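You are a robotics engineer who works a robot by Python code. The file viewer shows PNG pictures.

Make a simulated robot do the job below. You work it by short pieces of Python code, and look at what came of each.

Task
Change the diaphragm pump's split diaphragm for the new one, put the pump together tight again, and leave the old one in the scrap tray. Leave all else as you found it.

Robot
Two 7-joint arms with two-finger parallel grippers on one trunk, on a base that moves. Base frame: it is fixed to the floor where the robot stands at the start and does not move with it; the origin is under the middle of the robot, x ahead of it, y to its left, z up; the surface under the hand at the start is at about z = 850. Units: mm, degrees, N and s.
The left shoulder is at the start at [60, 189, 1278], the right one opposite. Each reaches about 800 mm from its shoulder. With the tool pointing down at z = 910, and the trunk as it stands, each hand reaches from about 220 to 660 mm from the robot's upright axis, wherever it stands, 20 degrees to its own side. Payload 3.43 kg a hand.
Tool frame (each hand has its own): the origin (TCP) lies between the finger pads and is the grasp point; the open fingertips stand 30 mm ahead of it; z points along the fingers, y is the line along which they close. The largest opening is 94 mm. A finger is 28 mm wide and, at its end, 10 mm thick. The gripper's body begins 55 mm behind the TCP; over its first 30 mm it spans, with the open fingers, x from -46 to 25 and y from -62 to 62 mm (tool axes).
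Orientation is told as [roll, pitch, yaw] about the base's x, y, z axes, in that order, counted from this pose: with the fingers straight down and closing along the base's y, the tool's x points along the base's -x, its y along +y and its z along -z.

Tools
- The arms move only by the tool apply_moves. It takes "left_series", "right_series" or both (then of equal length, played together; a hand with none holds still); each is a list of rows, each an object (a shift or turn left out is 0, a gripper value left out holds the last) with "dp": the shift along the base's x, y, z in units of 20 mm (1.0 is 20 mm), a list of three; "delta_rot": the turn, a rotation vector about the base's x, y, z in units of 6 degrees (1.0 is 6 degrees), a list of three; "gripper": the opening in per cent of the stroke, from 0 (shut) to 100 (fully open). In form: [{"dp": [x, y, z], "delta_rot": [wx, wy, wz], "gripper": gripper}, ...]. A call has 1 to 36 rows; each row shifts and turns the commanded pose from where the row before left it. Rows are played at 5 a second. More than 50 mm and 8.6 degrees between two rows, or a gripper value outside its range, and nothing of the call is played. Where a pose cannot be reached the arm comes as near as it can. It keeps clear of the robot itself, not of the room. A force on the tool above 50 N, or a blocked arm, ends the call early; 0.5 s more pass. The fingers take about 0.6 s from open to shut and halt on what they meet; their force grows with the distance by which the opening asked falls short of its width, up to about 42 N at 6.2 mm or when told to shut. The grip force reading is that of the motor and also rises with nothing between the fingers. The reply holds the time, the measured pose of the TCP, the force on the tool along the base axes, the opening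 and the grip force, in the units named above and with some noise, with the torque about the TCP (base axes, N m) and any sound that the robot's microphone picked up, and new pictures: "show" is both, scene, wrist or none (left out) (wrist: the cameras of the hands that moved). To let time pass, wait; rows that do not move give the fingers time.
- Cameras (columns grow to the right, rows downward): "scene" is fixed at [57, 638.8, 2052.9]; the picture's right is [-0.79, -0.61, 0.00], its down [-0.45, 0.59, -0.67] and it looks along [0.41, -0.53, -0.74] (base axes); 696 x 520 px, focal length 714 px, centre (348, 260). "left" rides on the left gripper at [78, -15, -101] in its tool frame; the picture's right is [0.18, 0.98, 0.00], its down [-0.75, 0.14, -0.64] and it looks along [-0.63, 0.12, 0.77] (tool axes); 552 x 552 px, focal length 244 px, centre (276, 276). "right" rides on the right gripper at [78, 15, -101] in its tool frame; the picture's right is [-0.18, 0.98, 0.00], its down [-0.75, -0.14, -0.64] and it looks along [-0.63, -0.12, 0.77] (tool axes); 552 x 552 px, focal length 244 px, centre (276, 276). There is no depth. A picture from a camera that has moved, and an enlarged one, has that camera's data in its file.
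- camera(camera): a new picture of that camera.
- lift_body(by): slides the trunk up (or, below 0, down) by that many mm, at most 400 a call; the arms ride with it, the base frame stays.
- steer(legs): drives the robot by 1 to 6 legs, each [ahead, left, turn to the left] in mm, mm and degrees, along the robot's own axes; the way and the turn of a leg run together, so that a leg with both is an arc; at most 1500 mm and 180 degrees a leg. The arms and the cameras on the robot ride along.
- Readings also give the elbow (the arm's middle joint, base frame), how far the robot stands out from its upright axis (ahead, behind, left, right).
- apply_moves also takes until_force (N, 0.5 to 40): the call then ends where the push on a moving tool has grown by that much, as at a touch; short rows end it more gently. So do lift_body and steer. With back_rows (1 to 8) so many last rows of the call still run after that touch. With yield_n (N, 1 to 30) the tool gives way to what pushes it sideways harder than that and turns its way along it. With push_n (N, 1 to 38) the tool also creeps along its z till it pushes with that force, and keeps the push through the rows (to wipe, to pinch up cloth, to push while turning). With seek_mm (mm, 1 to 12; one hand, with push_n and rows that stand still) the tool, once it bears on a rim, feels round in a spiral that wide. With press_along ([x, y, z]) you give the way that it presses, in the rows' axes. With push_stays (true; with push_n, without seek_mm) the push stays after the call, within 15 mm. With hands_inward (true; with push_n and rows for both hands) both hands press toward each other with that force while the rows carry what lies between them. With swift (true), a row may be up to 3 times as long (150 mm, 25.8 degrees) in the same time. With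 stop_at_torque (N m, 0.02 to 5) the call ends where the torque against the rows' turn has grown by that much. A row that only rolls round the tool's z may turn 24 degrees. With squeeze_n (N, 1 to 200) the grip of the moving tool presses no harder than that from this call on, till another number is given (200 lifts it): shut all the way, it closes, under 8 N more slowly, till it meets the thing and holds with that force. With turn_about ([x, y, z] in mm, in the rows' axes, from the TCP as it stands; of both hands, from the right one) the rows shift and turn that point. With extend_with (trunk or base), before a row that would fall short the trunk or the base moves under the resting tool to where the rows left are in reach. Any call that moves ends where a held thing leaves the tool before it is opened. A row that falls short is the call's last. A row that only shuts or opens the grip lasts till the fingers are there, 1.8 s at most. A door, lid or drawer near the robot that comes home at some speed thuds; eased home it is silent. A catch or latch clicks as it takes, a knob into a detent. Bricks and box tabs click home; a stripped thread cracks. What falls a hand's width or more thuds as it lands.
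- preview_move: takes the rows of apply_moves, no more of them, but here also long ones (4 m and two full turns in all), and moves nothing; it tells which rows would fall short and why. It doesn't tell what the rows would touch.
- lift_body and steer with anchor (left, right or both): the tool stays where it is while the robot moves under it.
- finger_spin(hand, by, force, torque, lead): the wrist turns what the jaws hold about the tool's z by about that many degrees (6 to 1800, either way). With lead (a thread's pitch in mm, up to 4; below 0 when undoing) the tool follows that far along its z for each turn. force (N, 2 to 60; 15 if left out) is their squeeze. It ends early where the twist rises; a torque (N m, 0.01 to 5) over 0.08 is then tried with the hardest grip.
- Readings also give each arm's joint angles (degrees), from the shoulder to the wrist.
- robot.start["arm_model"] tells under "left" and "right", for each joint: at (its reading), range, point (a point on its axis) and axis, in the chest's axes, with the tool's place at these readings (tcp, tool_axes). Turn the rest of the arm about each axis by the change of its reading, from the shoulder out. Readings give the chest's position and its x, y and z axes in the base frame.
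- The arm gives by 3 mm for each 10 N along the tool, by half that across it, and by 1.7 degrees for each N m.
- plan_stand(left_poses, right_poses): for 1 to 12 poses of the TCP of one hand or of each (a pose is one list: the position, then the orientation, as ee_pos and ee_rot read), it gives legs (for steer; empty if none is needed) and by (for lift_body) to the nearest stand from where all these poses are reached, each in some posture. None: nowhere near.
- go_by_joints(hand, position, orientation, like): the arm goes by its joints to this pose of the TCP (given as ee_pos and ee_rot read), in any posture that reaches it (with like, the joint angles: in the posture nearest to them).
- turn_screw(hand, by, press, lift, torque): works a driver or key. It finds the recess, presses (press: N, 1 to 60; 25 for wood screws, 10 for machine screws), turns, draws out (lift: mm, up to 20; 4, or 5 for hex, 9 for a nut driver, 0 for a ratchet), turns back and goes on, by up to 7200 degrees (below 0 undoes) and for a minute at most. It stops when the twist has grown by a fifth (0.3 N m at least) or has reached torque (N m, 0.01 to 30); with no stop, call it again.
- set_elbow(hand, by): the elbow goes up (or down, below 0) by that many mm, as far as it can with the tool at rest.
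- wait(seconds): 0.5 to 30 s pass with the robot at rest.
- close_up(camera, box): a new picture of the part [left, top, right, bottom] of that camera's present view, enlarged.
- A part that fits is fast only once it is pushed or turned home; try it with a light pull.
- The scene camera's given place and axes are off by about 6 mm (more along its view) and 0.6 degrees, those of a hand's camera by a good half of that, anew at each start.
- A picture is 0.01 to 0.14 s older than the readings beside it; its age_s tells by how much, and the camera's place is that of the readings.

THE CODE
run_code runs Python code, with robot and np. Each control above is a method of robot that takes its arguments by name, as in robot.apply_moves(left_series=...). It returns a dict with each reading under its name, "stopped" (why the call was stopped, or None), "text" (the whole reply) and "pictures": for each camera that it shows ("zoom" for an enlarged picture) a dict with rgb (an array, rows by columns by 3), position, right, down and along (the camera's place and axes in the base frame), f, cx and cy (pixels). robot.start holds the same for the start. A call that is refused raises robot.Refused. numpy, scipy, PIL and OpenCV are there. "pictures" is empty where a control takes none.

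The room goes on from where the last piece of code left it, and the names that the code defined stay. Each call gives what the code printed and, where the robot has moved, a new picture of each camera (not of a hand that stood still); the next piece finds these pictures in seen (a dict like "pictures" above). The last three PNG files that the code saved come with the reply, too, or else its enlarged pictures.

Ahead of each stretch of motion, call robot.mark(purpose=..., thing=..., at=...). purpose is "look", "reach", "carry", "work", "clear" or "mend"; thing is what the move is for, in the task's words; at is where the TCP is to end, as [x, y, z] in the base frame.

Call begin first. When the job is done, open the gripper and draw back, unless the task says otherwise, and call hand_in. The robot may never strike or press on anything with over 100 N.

Request:
begin()

```text
The code runs in /workdir/runs/start0.
t: 0.0
left_ee_pos: [350.2, -16.5, 1175.4]
left_ee_rot: [0.0, 0.0, 0.0]
left_force: [-0.2, -0.7, 0.5]
left_wrist_torque: [-0.03, -0.01, -0.07]
left_width: 93.9
left_finger_force: 0.0
left_joint angles: [-35.1, 16.7, 8.9, 112.0, 0.0, 42.4, 35.1]
left_elbow: [176.6, 103.5, 1556.2]
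right_ee_pos: [290.3, -378.5, 1185.6]
right_ee_rot: [0.1, 0.0, 0.0]
right_force: [0.2, 0.0, -0.5]
right_wrist_torque: [0.0, -0.02, 0.0]
right_width: 93.9
right_finger_force: 0.2
right_joint angles: [39.5, 4.1, 15.0, 120.7, 0.0, 40.2, -39.5]
right_elbow: [136.0, -251.1, 1575.4]
trunk travel left (down, up): [-850.0, 140.0]
robot x, y, heading: [1.9, -3.3, -0.2]
stands out: [405.0, 230.0, 279.0, 441.0]
chest position: [1.4, -1.4, 1277.4]
chest axes: [[1.0, 0.0, -0.0009], [0.0, 1.0, 0.001], [0.0009, -0.001, 1.0]]
at 0 s; pictures: scene, right, left
```

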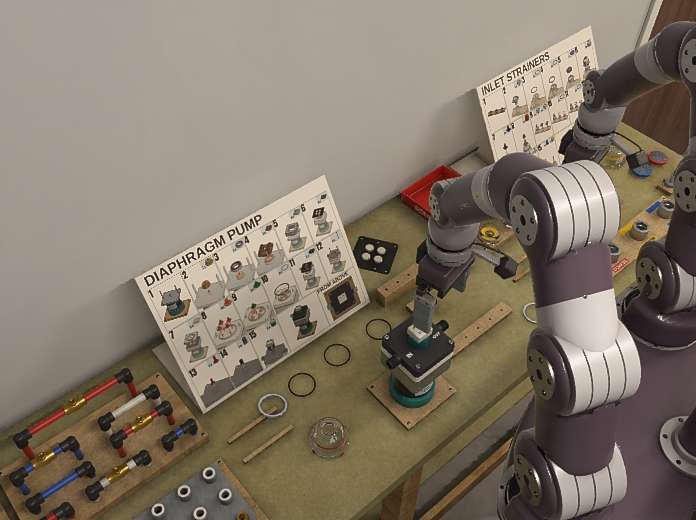

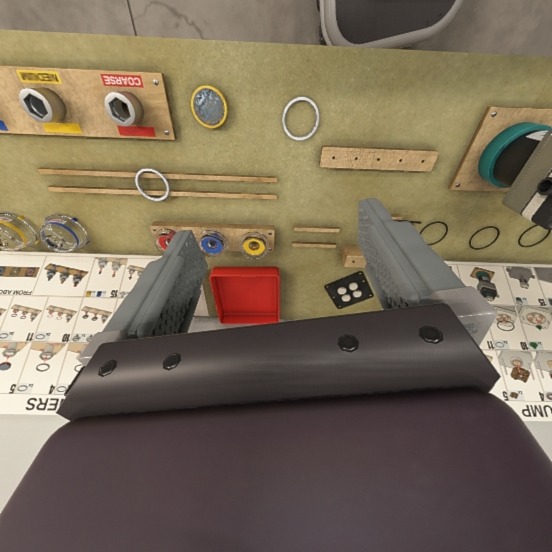

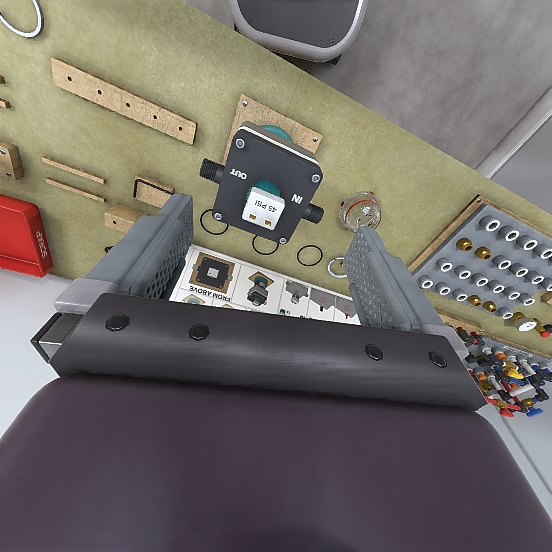

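```python
from PIL import Image
import cv2, json
print(robot.start.keys())
print(robot.start["arm_model"])
for k,v in robot.start["pictures"].items():
    print(k,{a:b for a,b in v.items() if a!='rgb'})
def zoom(cam, box, name):
    r=robot.close_up(camera=cam, box=box)
    p=r["pictures"]["zoom"]
    Image.fromarray(p["rgb"]).save(name)
    print(name,p["rgb"].shape,{a:b for a,b in p.items() if a!='rgb'})
    return p
z1=zoom("scene",[130,170,380,420],"z1.png")
z2=zoom("scene",[340,220,520,440],"z2.png")
z3=zoom("left",[170,80,350,260],"z3.png")
```

```text
dict_keys(['stopped', 'text', 't', 'left_ee_pos', 'left_ee_rot', 'left_force', 'left_wrist_torque', 'left_width', 'left_finger_force', 'left_joint angles', 'left_elbow', 'right_ee_pos', 'right_ee_rot', 'right_force', 'right_wrist_torque', 'right_width', 'right_finger_force', 'right_joint angles', 'right_elbow', 'trunk travel left (down, up)', 'robot x, y, heading', 'stands out', 'chest position', 'chest axes', 'pictures', 'arm_model'])
{'left': {'at': [-35.1, 16.67, 8.9, 112.04, 0.03, 42.4, 35.07], 'range': [[-129.0, 129.0], [-18.0, 155.0], [-26.0, 95.0], [2.0, 147.0], [-164.0, 164.0], [-115.0, 55.0], [-172.0, 172.0]], 'point': [[59.0, 190.0, -99.7], [58.9, 190.1, 0.3], [96.0, 164.1, 152.4], [177.5, 106.8, 280.8], [246.3, 58.5, 240.4], [347.9, -12.9, 104.7], [347.9, -13.0, 34.7]], 'axis': [[-0.0009, 0.001, 1.0], [0.5751, 0.8181, -0.0003], [0.5751, 0.8181, -0.0003], [0.5751, 0.8181, -0.0003], [-0.5523, 0.3885, 0.7376], [0.5748, 0.8183, -0.0007], [-0.0007, 0.0013, 1.0]], 'slides': [False, False, False, False, False, False, False], 'tcp': [348.0, -13.2, -100.3], 'tool_axes': [[-1.0, 0.0002, -0.0007], [0.0002, 1.0, -0.0013], [0.0007, -0.0013, -1.0]]}, 'right': {'at': [39.54, 4.15, 15.01, 120.66, -0.01, 40.19, -39.54], 'range':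 [[-129.0, 129.0], [-18.0, 155.0], [-26.0, 95.0], [2.0, 147.0], [-164.0, 164.0], [-115.0, 55.0], [-172.0, 172.0]], 'point': [[59.0, -187.6, -99.4], [58.9, -187.5, 0.6], [67.6, -194.7, 159.0], [132.9, -248.6, 297.7], [196.5, -301.0, 254.1], [288.1, -376.7, 113.7], [288.2, -376.8, 43.7]], 'axis': [[0.0009, -0.001, -1.0], [0.6367, 0.7712, -0.0002], [0.6367, 0.7712, -0.0002], [0.6367, 0.7712, -0.0002], [0.4983, -0.4116, -0.7631], [0.6366, 0.7712, -0.0003], [0.0008, -0.0011, -1.0]], 'slides': [False, False, False, False, False, False, False], 'tcp': [288.3, -377.0, -91.3], 'tool_axes': [[-1.0, 0.0, -0.0008], [0.0, 1.0, -0.0011], [0.0008, -0.0011, -1.0]]}}
scene {'position': array([  57. ,  638.8, 2052.9]), 'right': array([-0.7948, -0.6069,  0.    ]), 'down': array([-0.452 ,  0.5919, -0.6674]), 'along': array([ 0.405 , -0.5304, -0.7447]), 'f': 714.3, 'cx': 348.0, 'cy': 260.0, 'age_s': 0.096}
right {'position': array([ 212.3, -365.8, 1284. ]), 'right': array([0.1833, 0.9831, 0.0017]), 'down': array([ 0.7534, -0.1416,  0.6422]), 'along': array([ 0.6315, -0.1165, -0.7666]), 'f': 244.5, 'cx': 276.0, 'cy': 276.0, 'age_s': 0.035}
left {'position': array([ 273. ,  -32.4, 1277.2]), 'right': array([-1.835e-01,  9.830e-01,  7.000e-04]), 'down': array([0.7538, 0.1402, 0.6419]), 'along': array([ 0.6309,  0.1183, -0.7668]), 'f': 244.5, 'cx': 276.0, 'cy': 276.0, 'age_s': 0.046}
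z1.png (520, 696, 3) {'position': array([  57. ,  638.8, 2052.9]), 'right': array([-0.7948, -0.6069,  0.    ]), 'down': array([-0.452 ,  0.5919, -0.6674]), 'along': array([ 0.405 , -0.5304, -0.7447]), 'f': 1485.8, 'cx': 541.4, 'cy': 187.2, 'age_s': 0.096}
z2.png (520, 696, 3) {'position': array([  57. ,  638.8, 2052.9]), 'right': array([-0.7948, -0.6069,  0.    ]), 'down': array([-0.452 ,  0.5919, -0.6674]), 'along': array([ 0.405 , -0.5304, -0.7447]), 'f': 1688.4, 'cx': 154.2, 'cy': 94.5, 'age_s': 0.096}
z3.png (552, 552, 3) {'position': array([ 273. ,  -32.4, 1277.2]), 'right': array([-1.835e-01,  9.830e-01,  7.000e-04]), 'down': array([0.7538, 0.1402, 0.6419]), 'along': array([ 0.6309,  0.1183, -0.7668]), 'f': 749.9, 'cx': 325.1, 'cy': 601.1, 'age_s': 0.046}
at 0 s; pictures: z1.png, z2.png, z3.png
```

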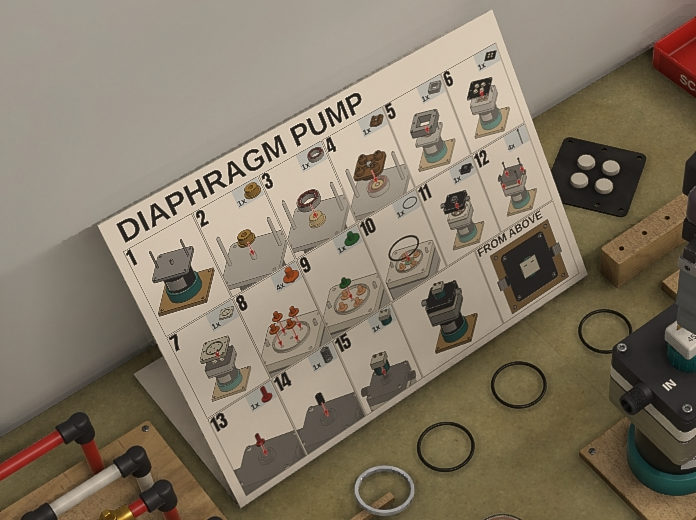

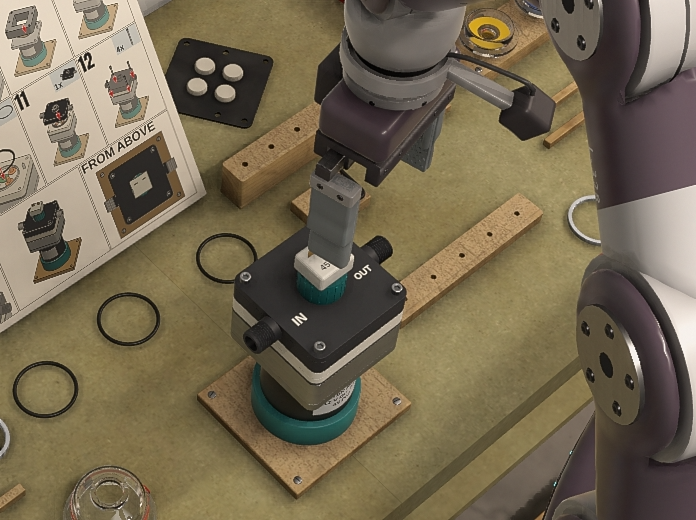

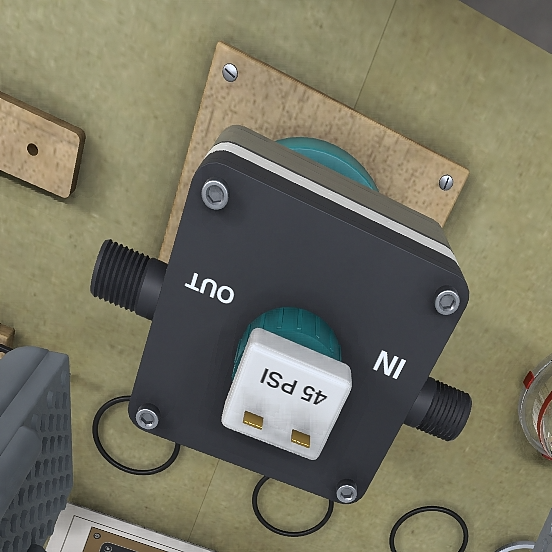

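```python
def zoom(cam, box, name, up=1):
    r=robot.close_up(camera=cam, box=box)
    p=r["pictures"]["zoom"]
    im=Image.fromarray(p["rgb"])
    if up!=1: im=im.resize((int(im.width*up),int(im.height*up)),Image.LANCZOS)
    im.save(name)
    return p
z1=zoom("scene",[145,245,265,335],"z1.png",1.5)
z2=zoom("scene",[245,190,365,280],"z2.png",1.5)
z3=zoom("scene",[165,315,285,405],"z3.png",1.5)
```

```text
at 0 s; pictures: z1.png, z2.png, z3.png
```

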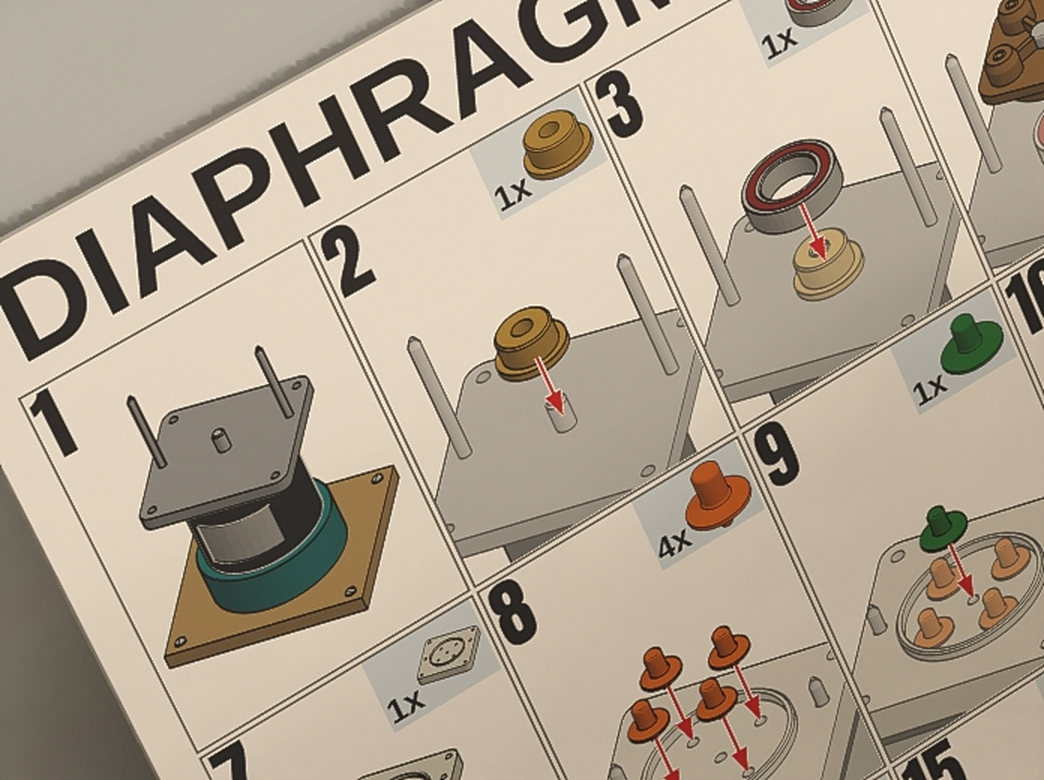

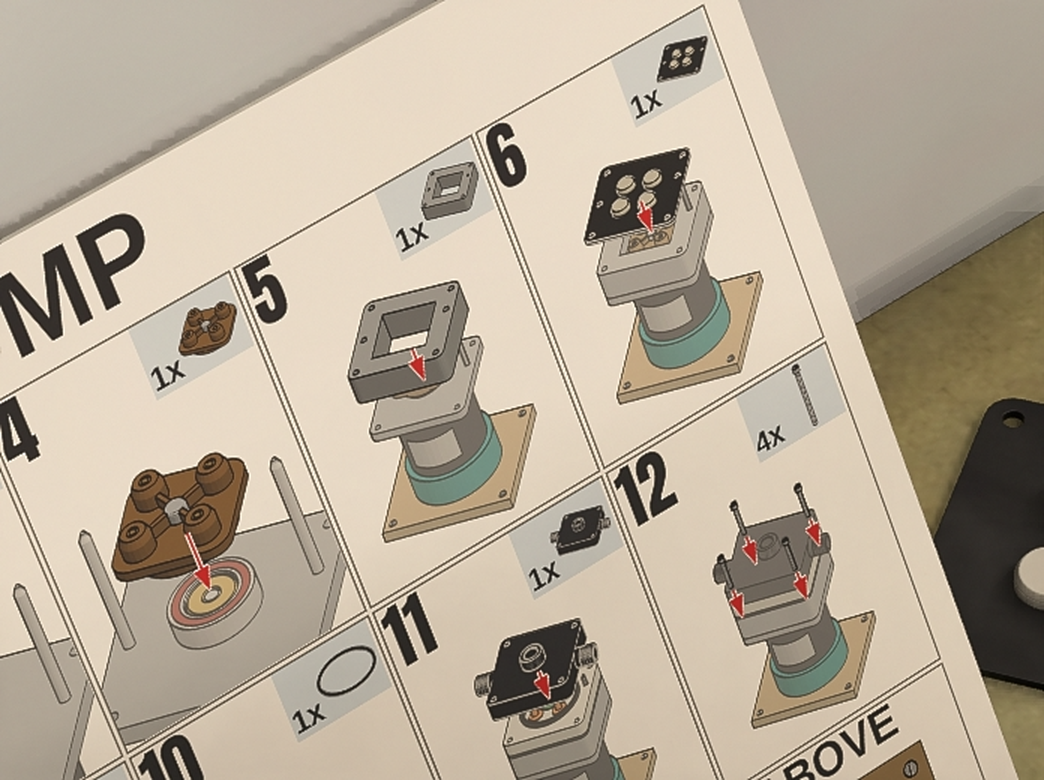

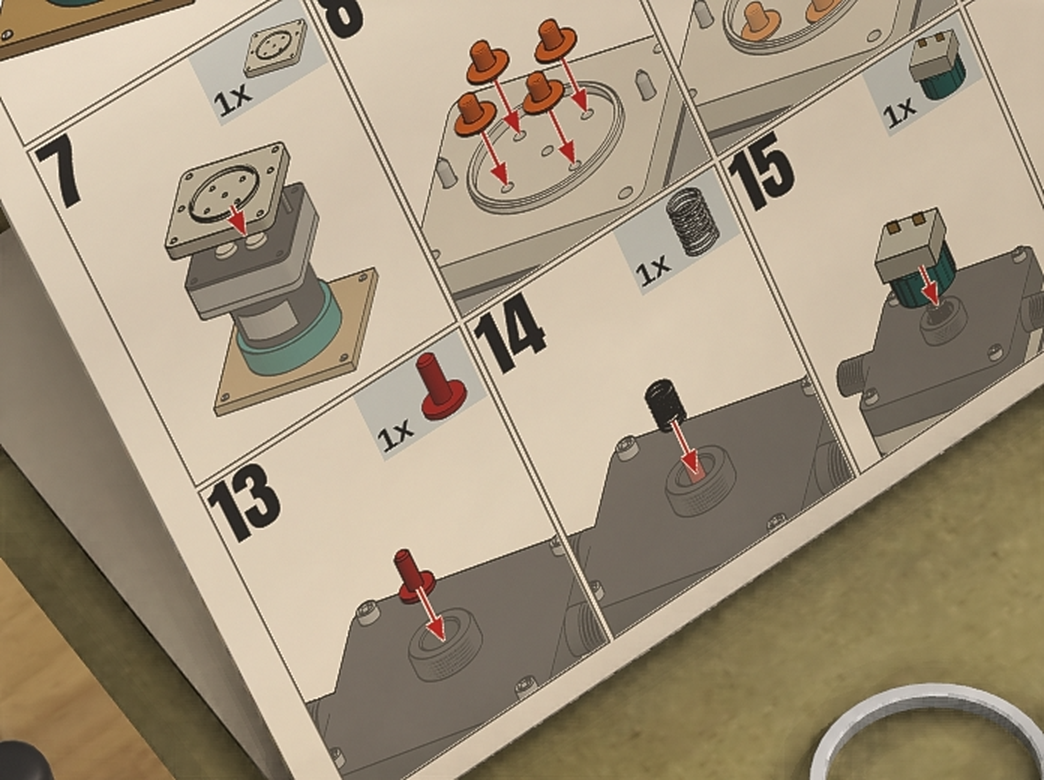

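```python
z1=zoom("scene",[255,255,375,345],"z1.png",1.5)
z2=zoom("left",[80,140,200,260],"z2.png",1.5)
z3=zoom("right",[280,190,420,330],"z3.png",1.5)
```

```text
at 0 s; pictures: z1.png, z2.png, z3.png
```

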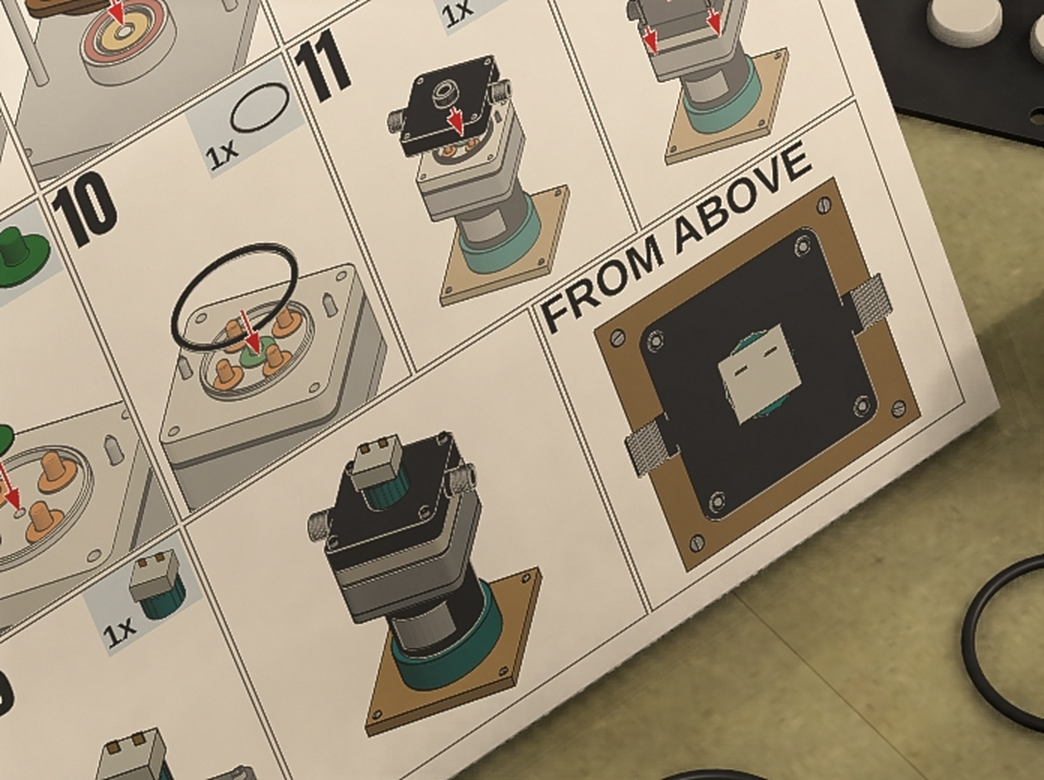

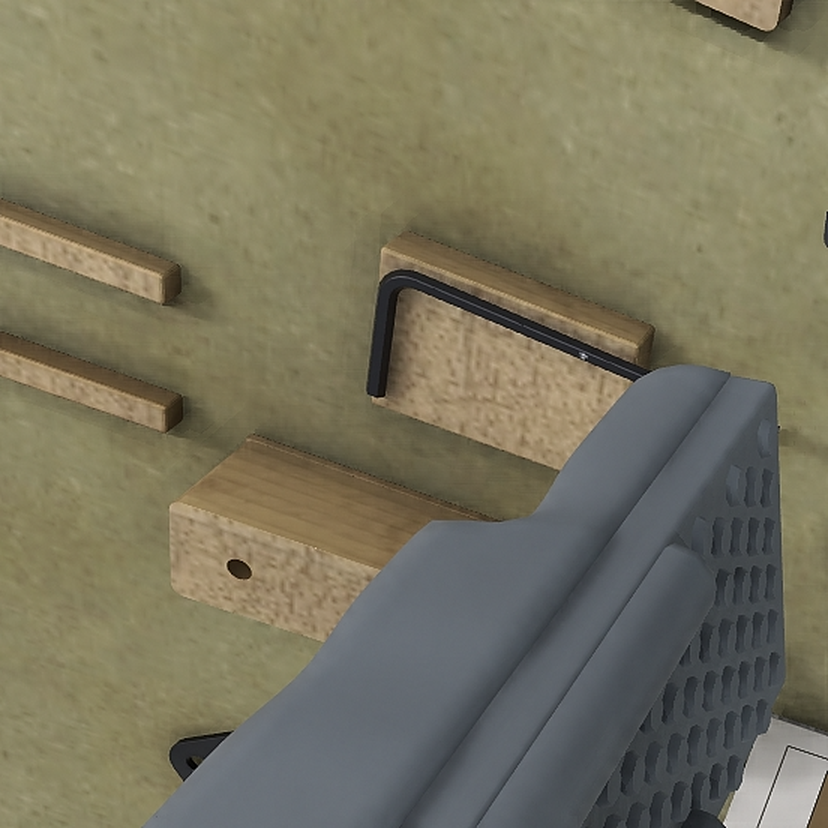

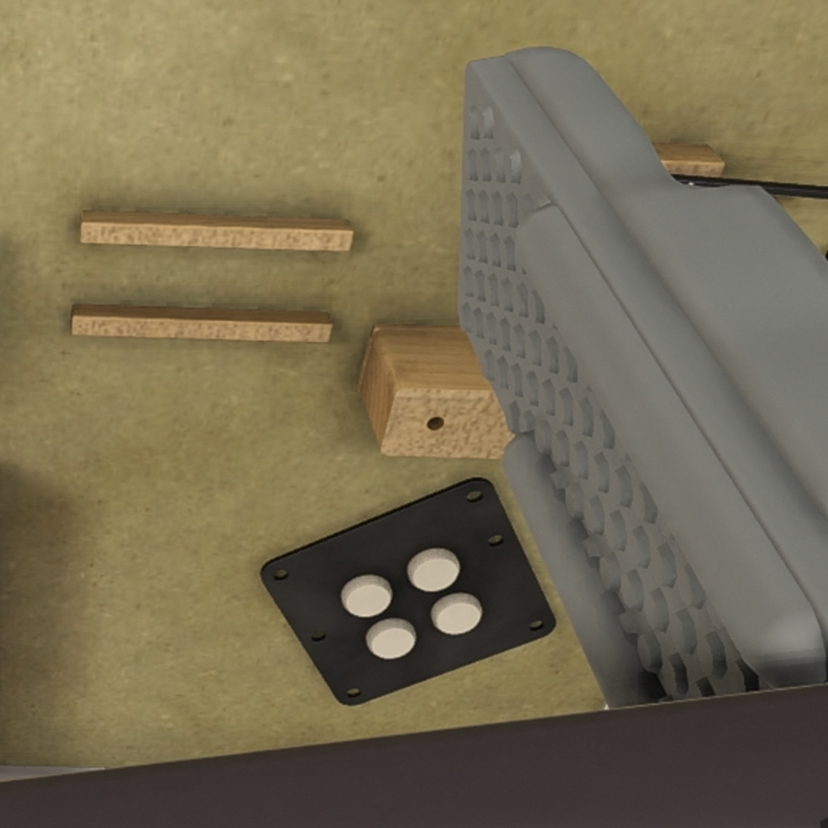

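```python
import pickle
def ray(p,u,v):
    d=np.array(p['along'])+np.array(p['right'])*(u-p['cx'])/p['f']+np.array(p['down'])*(v-p['cy'])/p['f']
    return np.array(p['position'],float), d/np.linalg.norm(d)
def onz(p,u,v,z):
    o,d=ray(p,u,v); return o+d*(z-o[2])/d[2]
def proj(p,X):
    d=np.array(X,float)-p['position']; w=d@p['along']
    return np.array([p['cx']+p['f']*(d@p['right'])/w, p['cy']+p['f']*(d@p['down'])/w])
def tri(obs):
    A=np.zeros((3,3));b=np.zeros(3);R=[]
    for p,u,v in obs:
        o,d=ray(p,u,v);M=np.eye(3)-np.outer(d,d);A+=M;b+=M@o;R.append((o,M))
    X=np.linalg.solve(A,b)
    return X,[round(float(np.linalg.norm(M@(X-o))),2) for o,M in R]
np.set_printoptions(precision=2,suppress=True,linewidth=150)
S0=robot.start['pictures']
a1=zoom("scene",[360,300,476,387],"z1.png")
a2=zoom("right",[440,90,552,250],"z2.png")
a3=zoom("right",[370,180,462,272],"z3.png")
```

```text
at 0 s; pictures: z1.png, z2.png, z3.png
```

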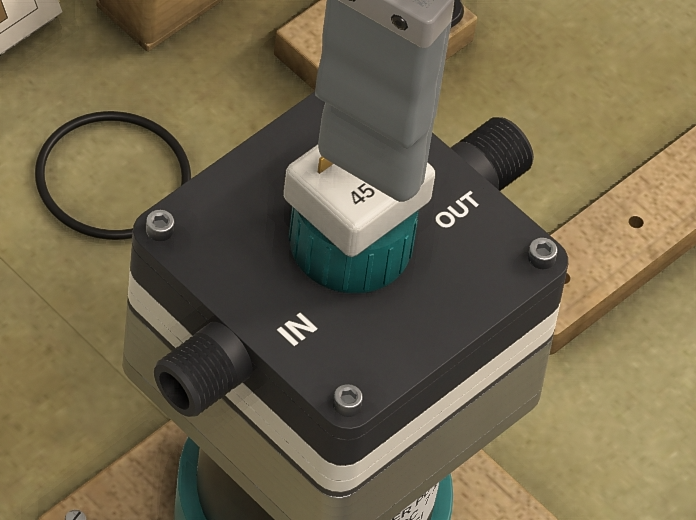

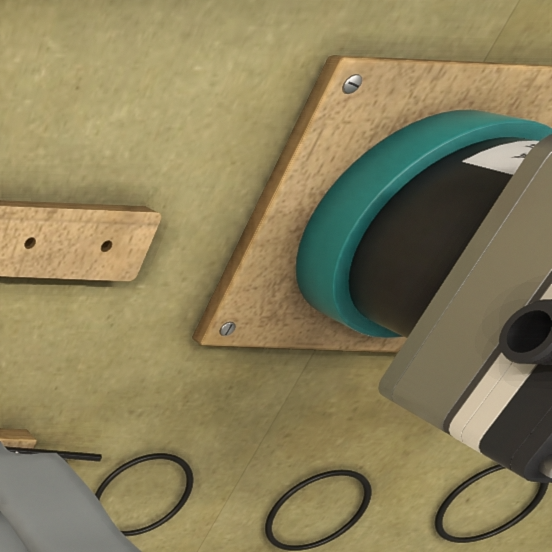

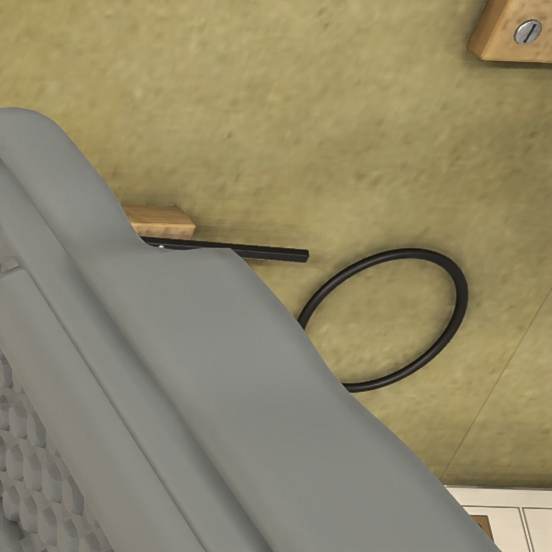

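```python
l1=robot.close_up(camera="left",box=[170,80,350,260])["pictures"]["zoom"]
l2=robot.close_up(camera="left",box=[80,140,200,260])["pictures"]["zoom"]
r3=robot.close_up(camera="right",box=[280,190,420,330])["pictures"]["zoom"]
s2=robot.close_up(camera="scene",box=[340,220,520,440])["pictures"]["zoom"]
print('screw near-right',tri([(l1,214,194),(a1,543,250)]))
print('screw near-left',tri([(l1,448,300),(a1,348,396)]))
print('screw far-left',tri([(l1,347,493),(a1,160,222)]))
print('board screw nr',tri([(l1,230,72),(s2,398,403),(a2,352,83)]))
print('board screw nl',tri([(l1,446,182),(s2,298,481)]))
print('far-right',onz(l1,146,418,1023))
k=1/1.5
print('rack hole',tri([(l2,239*k,569*k),(r3,435*k,423*k)]))
print('rail end',tri([(l2,165*k,285*k),(r3,352*k,240*k)]))
print('rail end',tri([(l2,167*k,414*k),(r3,330*k,332*k)]))
print('block corner',tri([(l2,637*k,362*k),(a3,192,238)]))
for z in (850,860,865,870):
    print(z,'key bend',onz(l2,392*k,277*k,z),'short tip',onz(l2,376*k,394*k,z),'mid',onz(l2,640*k,372*k,z),'long tip',onz(a3,308,256,z),'mid',onz(a3,160,243,z))
print('dia pistons',[tri([(r3,a*k,b*k),(s2,c,d)]) for a,b,c,d in [(366,595,232,72),(433,568,225,91),(457,612,197,85),(391,637,205,65)]])
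a4=zoom("scene",[345,225,415,285],"z1.png")
a5=zoom("right",[195,250,300,340],"z2.png")
a6=zoom("right",[315,255,385,325],"z3.png")
```

```text
screw near-right (array([ 345.06,  -55.38, 1015.61]), [13.46, 13.46])
screw near-left (array([ 362.12,   25.19, 1017.67]), [13.05, 13.05])
screw far-left (array([ 447.08,    5.54, 1007.65]), [10.56, 10.56])
board screw nr (array([324.48, -63.76, 863.2 ]), [10.86, 17.62, 7.36])
board screw nl (array([353.9 ,  43.84, 858.8 ]), [13.94, 13.94])
far-right [ 408.03  -73.87 1023.  ]
rack hole (array([ 520.39, -267.9 ,  897.44]), [1.57, 1.57])
rail end (array([ 464.78, -287.63,  865.64]), [1.96, 1.96])
rail end (array([ 499.19, -295.71,  865.55]), [2.16, 2.16])
block corner (array([ 459.93, -175.19,  871.8 ]), [1.37, 1.37])
850 key bend [ 457.44 -240.44  850.  ] short tip [ 489.55 -249.77  850.  ] mid [ 470.97 -181.87  850.  ] long tip [ 488.39 -126.85  850.  ] mid [ 474.63 -175.    850.  ]
860 key bend [ 453.13 -235.57  860.  ] short tip [ 484.48 -244.68  860.  ] mid [ 466.34 -178.37  860.  ] long tip [ 482.03 -132.36  860.  ] mid [ 468.59 -179.4   860.  ]
865 key bend [ 450.97 -233.14  865.  ] short tip [ 481.95 -242.14  865.  ] mid [ 464.02 -176.62  865.  ] long tip [ 478.85 -135.11  865.  ] mid [ 465.57 -181.6   865.  ]
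870 key bend [ 448.81 -230.7   870.  ] short tip [ 479.41 -239.6   870.  ] mid [ 461.71 -174.87  870.  ] long tip [ 475.67 -137.86  870.  ] mid [ 462.54 -183.8   870.  ]
dia pistons [(array([ 662.56, -283.44,  844.61]), [9.12, 9.12]), (array([ 650.89, -256.6 ,  847.33]), [10.2, 10.2]), (array([ 677.12, -246.33,  847.96]), [9.64, 9.64]), (array([ 688.03, -273.56,  846.35]), [9.08, 9.08])]
at 0 s; pictures: z1.png, z2.png, z3.png
```

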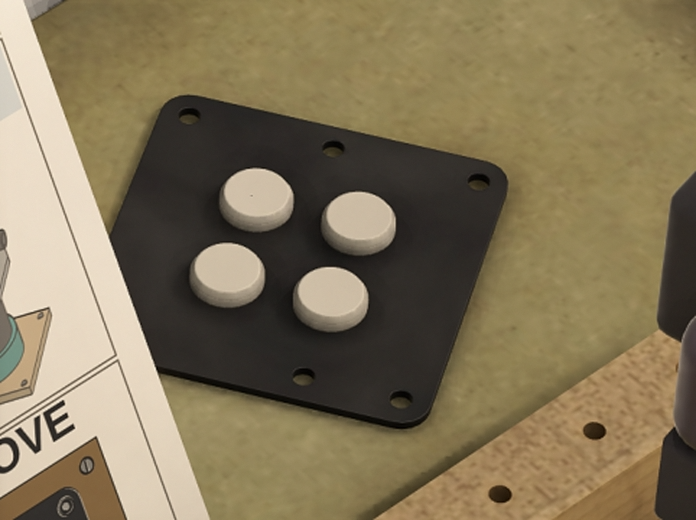

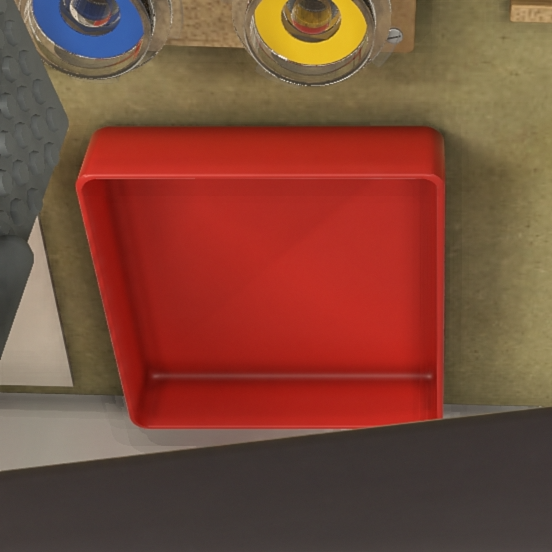

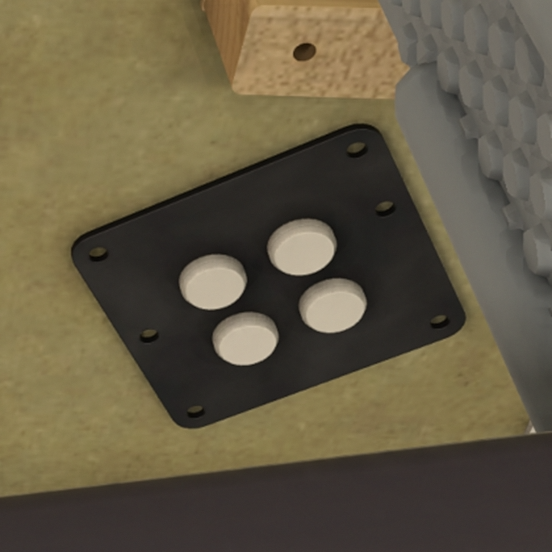

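```python
def ortho(p,z,xr,yr,s=1.0,grid=50):
    # picture: up = +x, right = -y
    xs=np.arange(xr[1],xr[0],-1/s); ys=np.arange(yr[1],yr[0],-1/s)
    X,Y=np.meshgrid(xs,ys,indexing='ij')
    D=np.stack([X,Y,np.full_like(X,z)],-1)-p['position']
    w=D@p['along']
    u=p['cx']+p['f']*(D@p['right'])/w; v=p['cy']+p['f']*(D@p['down'])/w
    im=cv2.remap(p['rgb'],(u-0.5).astype(np.float32),(v-0.5).astype(np.float32),cv2.INTER_CUBIC)
    im=np.ascontiguousarray(im)
    if grid:
        for x in np.arange(np.ceil(xr[0]/grid)*grid,xr[1],grid):
            r=int(round((xr[1]-x)*s)); cv2.line(im,(0,r),(12,r),(255,255,0),1); cv2.putText(im,str(int(x)),(14,r+4),0,0.4,(255,255,0),1)
            for y in np.arange(np.ceil(yr[0]/grid)*grid,yr[1],grid):
                c=int(round((yr[1]-y)*s)); cv2.drawMarker(im,(c,r),(255,255,0),cv2.MARKER_CROSS,5,1)
        for y in np.arange(np.ceil(yr[0]/grid)*grid,yr[1],grid):
            c=int(round((yr[1]-y)*s)); cv2.putText(im,str(int(y)),(c-15,12),0,0.4,(255,255,0),1)
    return im
Image.fromarray(ortho(S0['left'],850,(150,800),(-600,300),1.2)).save('z1.png')
Image.fromarray(ortho(S0['right'],850,(150,800),(-700,200),1.2)).save('z2.png')
Image.fromarray(ortho(S0['scene'],850,(150,900),(-600,400),1.1)).save('z3.png')
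```

```text
at 0 s; pictures: z1.png, z2.png, z3.png
```

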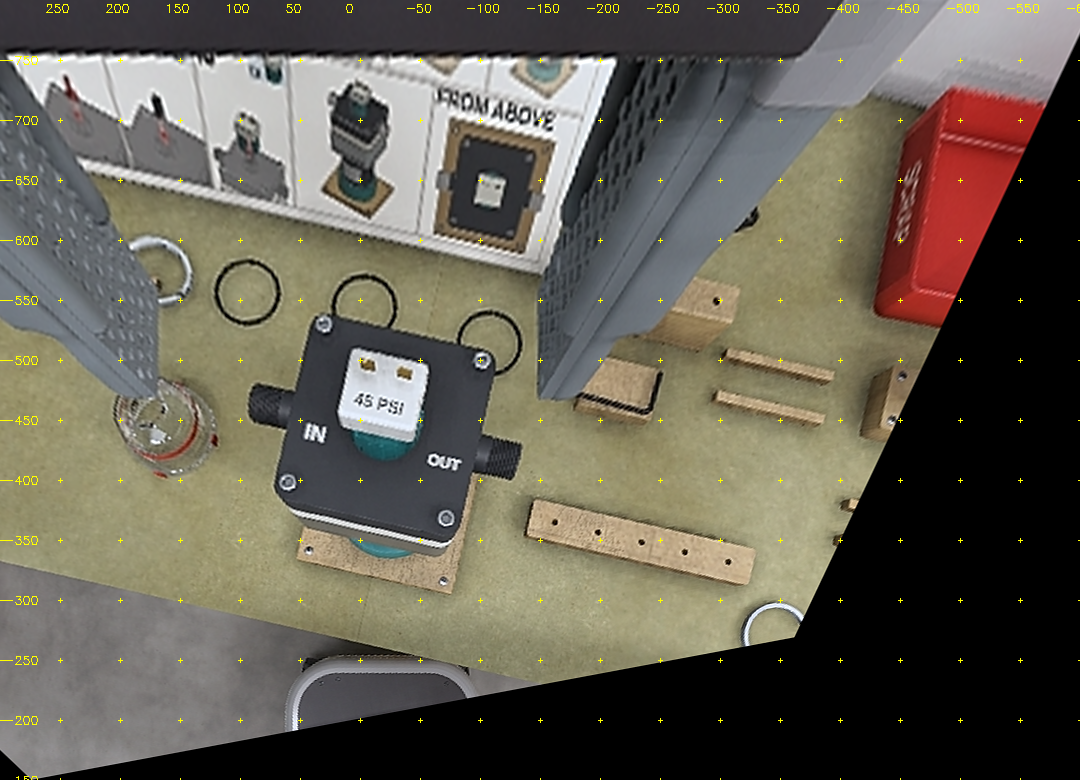

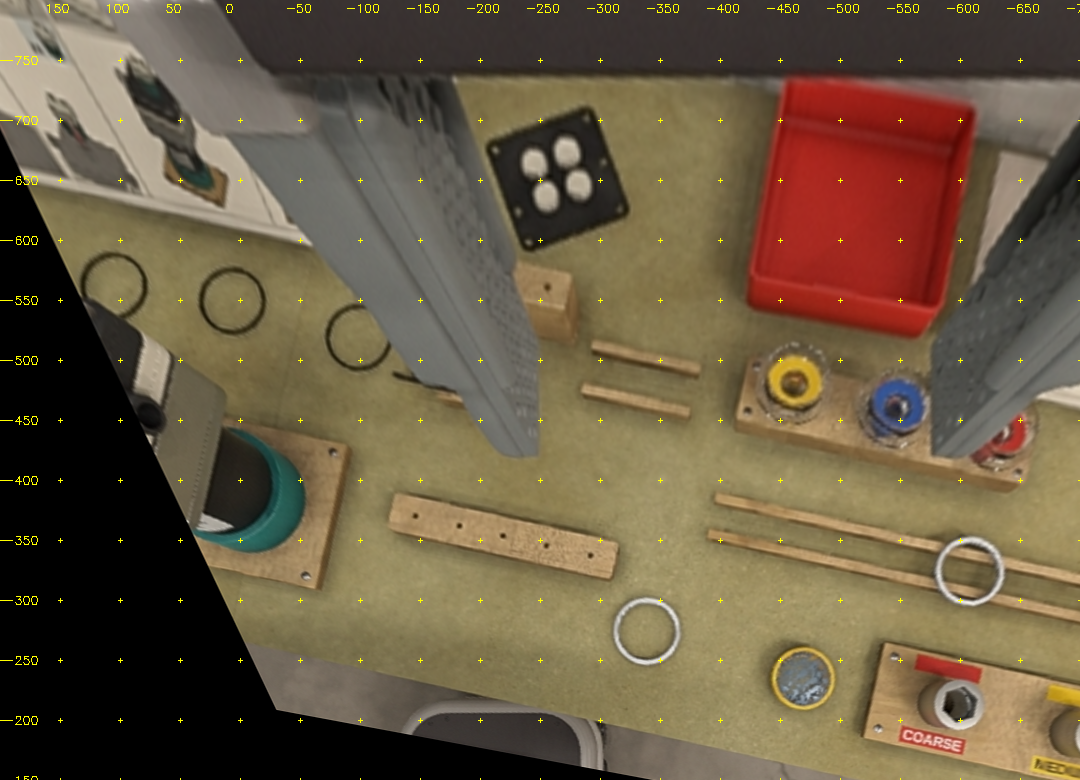

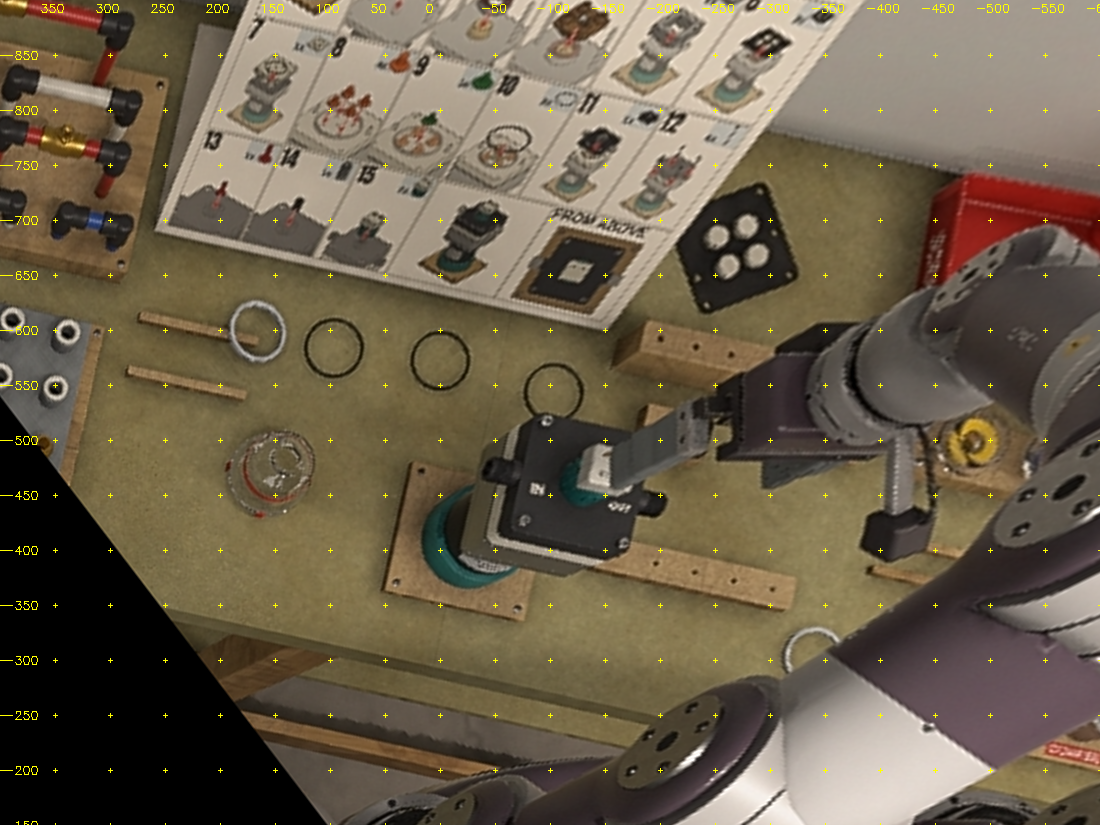

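```python
H=[(98,253),(357,149),(440,321),(195,411),(149,335),(385,208)]
P=np.array([onz(a6,u,v,852) for u,v in H]);print(P)
print([np.linalg.norm(P[i]-P[(i+1)%4]) for i in range(4)],np.linalg.norm(P[4]-P[5]))
Image.fromarray(ortho(a6,852,(580,720),(-335,-195),6,10)).save('z1.png')
for z in (1000,1005,1010,1015,1020):
    Q=np.array([onz(l1,u,v,z) for u,v in [(214,194),(448,300),(347,493),(146,418)]])
    print(z,Q.mean(0),[round(np.linalg.norm(Q[i]-Q[(i+1)%4]),1) for i in range(4)])
print(tri([(l1,230,72),(a2,352,83)]))
for z in (858,860,862,864): print(onz(l1,230,72,z),onz(l1,446,182,z),onz(a2,352,83,z),onz(a2,227,328,z))
Image.fromarray(ortho(l1,1005,(310,450),(-100,70),5,10)).save('z2.png')
l3=zoom("left",[195,125,287,217],"z3.png",1.5)
```

```text
[[ 624.99 -316.69  852.  ]
 [ 597.62 -240.67  852.  ]
 [ 673.98 -212.66  852.  ]
 [ 701.55 -289.01  852.  ]
 [ 663.34 -302.63  852.  ]
 [ 622.48 -231.68  852.  ]]
[np.float64(80.79323706022267), np.float64(81.33524725253692), np.float64(81.17278587935857), np.float64(81.40681639346965)] 81.87811137459498
1000 [ 387.13  -24.82 1000.  ] [np.float64(88.1), np.float64(88.2), np.float64(88.3), np.float64(87.6)]
1005 [ 385.07  -24.95 1005.  ] [np.float64(86.5), np.float64(86.6), np.float64(86.7), np.float64(86.0)]
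1010 [ 383.01  -25.09 1010.  ] [np.float64(84.9), np.float64(85.0), np.float64(85.1), np.float64(84.4)]
1015 [ 380.95  -25.23 1015.  ] [np.float64(83.3), np.float64(83.5), np.float64(83.5), np.float64(82.9)]
1020 [ 378.89  -25.36 1020.  ] [np.float64(81.8), np.float64(81.9), np.float64(81.9), np.float64(81.3)]
(array([314.77, -67.82, 868.65]), [0.81, 0.81])
[315.04 -68.58 858.  ] [340.06  41.51 858.  ] [318.24 -60.26 858.  ] [419.18 -82.83 858.  ]
[314.84 -68.41 860.  ] [339.74  41.16 860.  ] [317.74 -61.7  860.  ] [418.21 -84.16 860.  ]
[314.64 -68.24 862.  ] [339.42  40.8  862.  ] [317.24 -63.13 862.  ] [417.24 -85.49 862.  ]
[314.44 -68.06 864.  ] [339.1   40.45 864.  ] [316.75 -64.57 864.  ] [416.27 -86.82 864.  ]
at 0 s; pictures: z1.png, z2.png, z3.png
```

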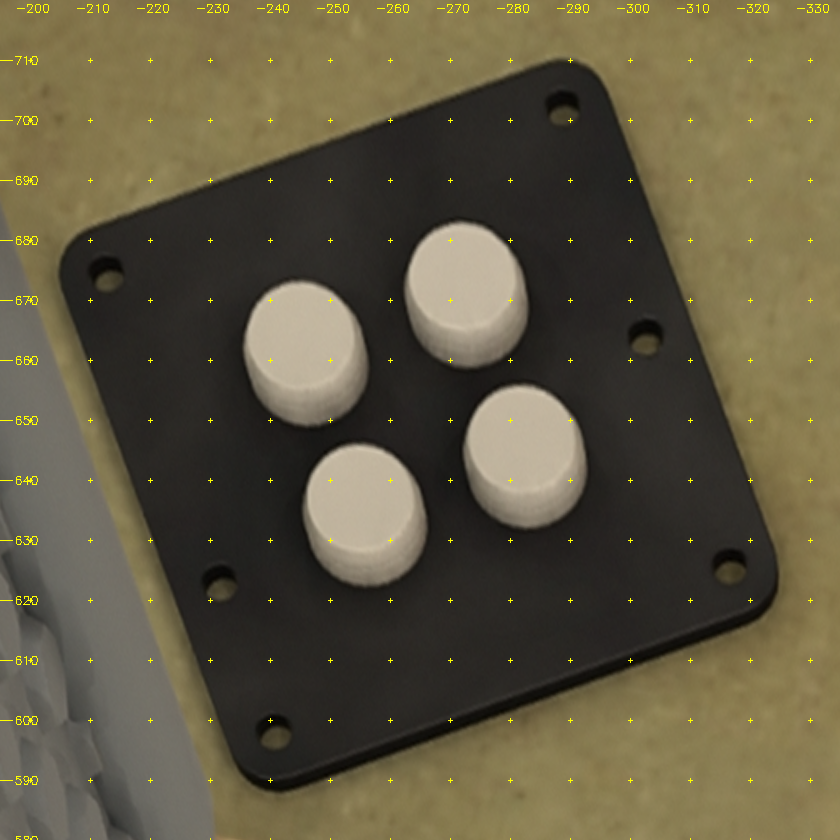

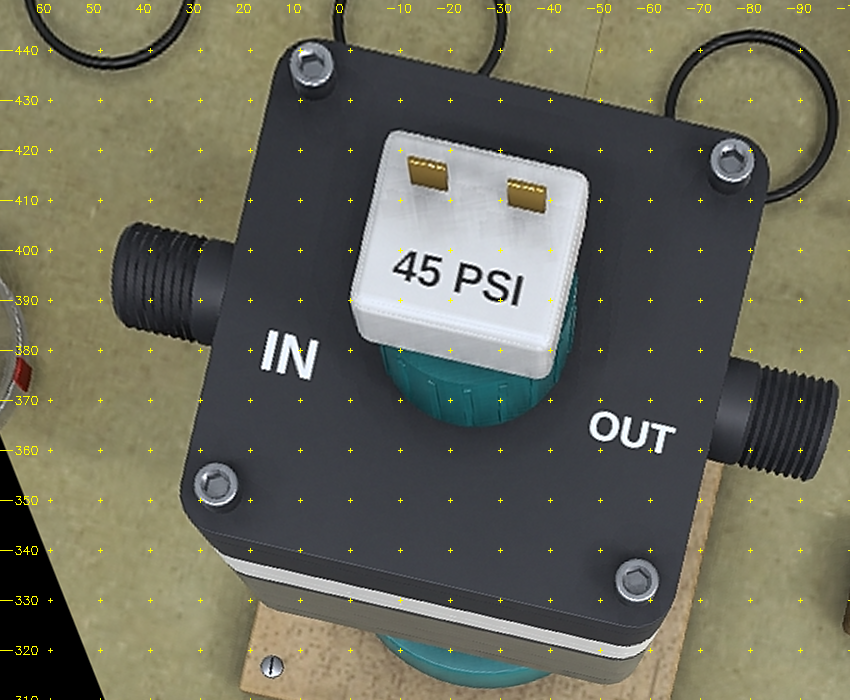

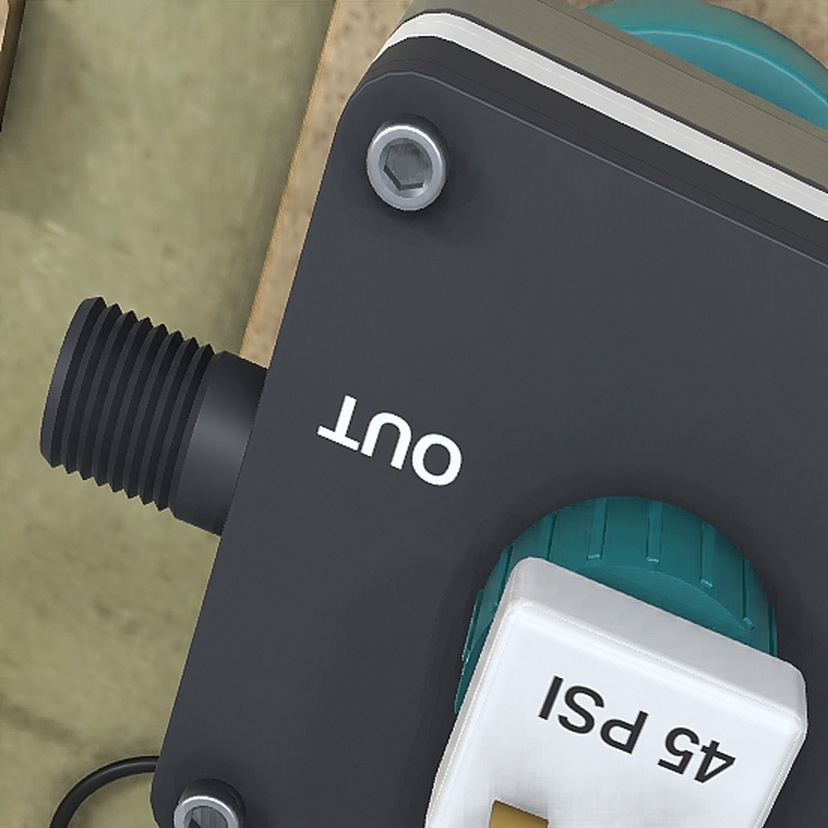

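```python
from scipy.spatial.transform import Rotation as Rot, Slerp
R0=np.diag([-1.,1,-1])
def RM(rpy): return Rot.from_euler('xyz',rpy,degrees=True).as_matrix()@R0
def RPY(R): return Rot.from_matrix(R@R0).as_euler('xyz',degrees=True)
ST=dict(robot.start)
def upd(r):
    for k,v in r.items():
        if k not in('pictures',): ST[k]=v
    return r
def pose(h): return np.array(ST[h+'_ee_pos'],float),RM(ST[h+'_ee_rot'])
def show(r,hs=('left','right')):
    print('t',r.get('t'),'stopped:',r.get('stopped'))
    for h in hs:
        print(' ',h,r.get(h+'_ee_pos'),r.get(h+'_ee_rot'),'F',r.get(h+'_force'),'T',r.get(h+'_wrist_torque'),'w',r.get(h+'_width'),'gf',r.get(h+'_finger_force'),'j',r.get(h+'_joint angles'))
    for k in r:
        if 'sound' in k: print('  ',k,r[k])
def path(p0,Ra,wps,n=None,vmax=40.,wmax=7.5,ease=True,blend=0.0):
    """dense smooth path through waypoints [(pos,R)], resampled to rows of absolute poses"""
    P=[np.array(p0,float)]+[np.array(w[0],float) for w in wps]
    Rs=[Ra]+[w[1] if np.shape(w[1])==(3,3) else RM(w[1]) for w in wps]
    L=[max(np.linalg.norm(P[i+1]-P[i])/vmax,np.degrees(Rot.from_matrix(Rs[i+1]@Rs[i].T).magnitude())/wmax,1e-3) for i in range(len(wps))]
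    T=np.r_[0,np.cumsum(L)]
    sl=Slerp(T,Rot.from_matrix(np.array(Rs)))
    tot=T[-1]
    if n is None: n=max(1,int(np.ceil(tot+(1.5 if ease and tot>1.2 else 0)-1e-6)))
    w=np.ones(n)
    if ease and n>=3: w[0]=0.55;w[-1]=0.4
    if ease and n>=6: w[1]=0.9;w[-2]=0.75
    ts=np.cumsum(w)/w.sum()*tot
    P=np.array(P);out=[]
    for t in ts:
        t=min(t,tot);b=min(blend,t,tot-t)
        tt=np.linspace(t-b,t+b,9)
        pos=np.array([np.interp(tt,T,P[:,k]).mean() for k in range(3)])
        out.append((pos,sl(t).as_matrix()))
    return out
def torows(p0,Ra,poses,grip=None):
    rows=[];p=np.array(p0,float);R=Ra
    for i,(q,Q) in enumerate(poses):
        row={'dp':((q-p)/20).tolist(),'delta_rot':(np.degrees(Rot.from_matrix(Q@R.T).as_rotvec())/6).tolist()}
        if grip is not None:
            g=grip[i] if np.ndim(grip) else grip
            if g is not None: row['gripper']=float(g)
        rows.append(row);p=q;R=Q
    return rows
def rows_to(h,wps,grip=None,start=None,**k):
    p,R=start or pose(h)
    ps=path(p,R,wps,**k)
    if isinstance(grip,tuple): grip=np.linspace(grip[0],grip[1],len(ps)+1)[1:]
    return torows(p,R,ps,grip)
def pad(a,b):
    n=max(len(a),len(b)); return a+[{'dp':[0,0,0]}]*(n-len(a)), b+[{'dp':[0,0,0]}]*(n-len(b))
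def G(mm): return mm/94*100
pre=(np.array([470,-158,950.]),[0,0,-106])
rr=rows_to('right',[pre])
print(len(rr))
ho=(np.array([420,-140,1075.]),[0,-90,30])
print(RM(ho[1]))
rr2=rows_to('right',[((470,-158,895),[0,0,-106]),((470,-165,980),[0,0,-106]),ho],start=(pre[0],RM(pre[1])))
print(len(rr2))
print(robot.preview_move(right_series=rr)['text'])
big=rows_to('right',[pre,((470,-158,895),[0,0,-106]),((470,-165,980),[0,0,-106]),ho],n=36,ease=False)
print(robot.preview_move(right_series=big)['text'])
```

```text
16
[[-0.   -0.5   0.87]
 [-0.    0.87  0.5 ]
 [-1.    0.   -0.  ]]
25
every row is in reach
right hand would fall short: row 23, 24, 25, 26, 27, 28, 29, 30, 31, 32, 33, 34, 35, 36 (row 23: the arm would meet the other arm; short by 5.0 mm and 7.0 degrees; another posture of the arm reaches the last pose; with extend_with the robot looks for a place from which the rows are in reach)
at 0 s; pictures: scene
```

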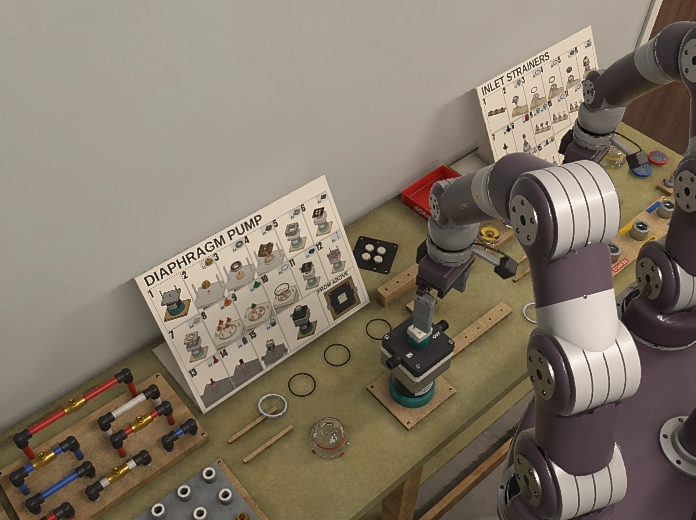

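```python
lw=(np.array([410,40,1225.]),[0,0,-75])
ho=(np.array([470,-140,1080.]),[0,-90,10])
A=rows_to('right',[pre],n=8,ease=False)+rows_to('right',[((470,-158,885),[0,0,-106]),((470,-165,960),[0,0,-106]),((475,-165,1030),[0,-25,-50]),ho],start=(pre[0],RM(pre[1])),n=16,ease=False)
B=rows_to('left',[lw],n=8,ease=False)+[{'dp':[0,0,0]}]*16
B+=rows_to('left',[((490,-136,1215),[0,0,-80]),((490,-136,1155),[0,0,-80])],start=(lw[0],RM(lw[1])),n=8,ease=False)
A,B=pad(A,B)
r=robot.preview_move(left_series=B,right_series=A);print(r['text'])
```

```text
left hand would fall short: row 26, 27, 28, 29, 30, 31, 32 (row 26: joint 6 at its end (1 is at the shoulder); short by 29.0 mm and 1.0 degrees; the last pose is in reach with the trunk moved by 100.0 mm; with extend_with the robot looks for a place from which the rows are in reach)
right hand would fall short: row 21, 22, 23, 24, 25, 26, 27, 28, 29, 30, 31, 32 (row 21: joint 3, 7 at its end (1 is at the shoulder); short by 6.0 mm and 12.0 degrees; another posture of the arm reaches the last pose; with extend_with the robot looks for a place from which the rows are in reach)
at 0 s; pictures: scene
```

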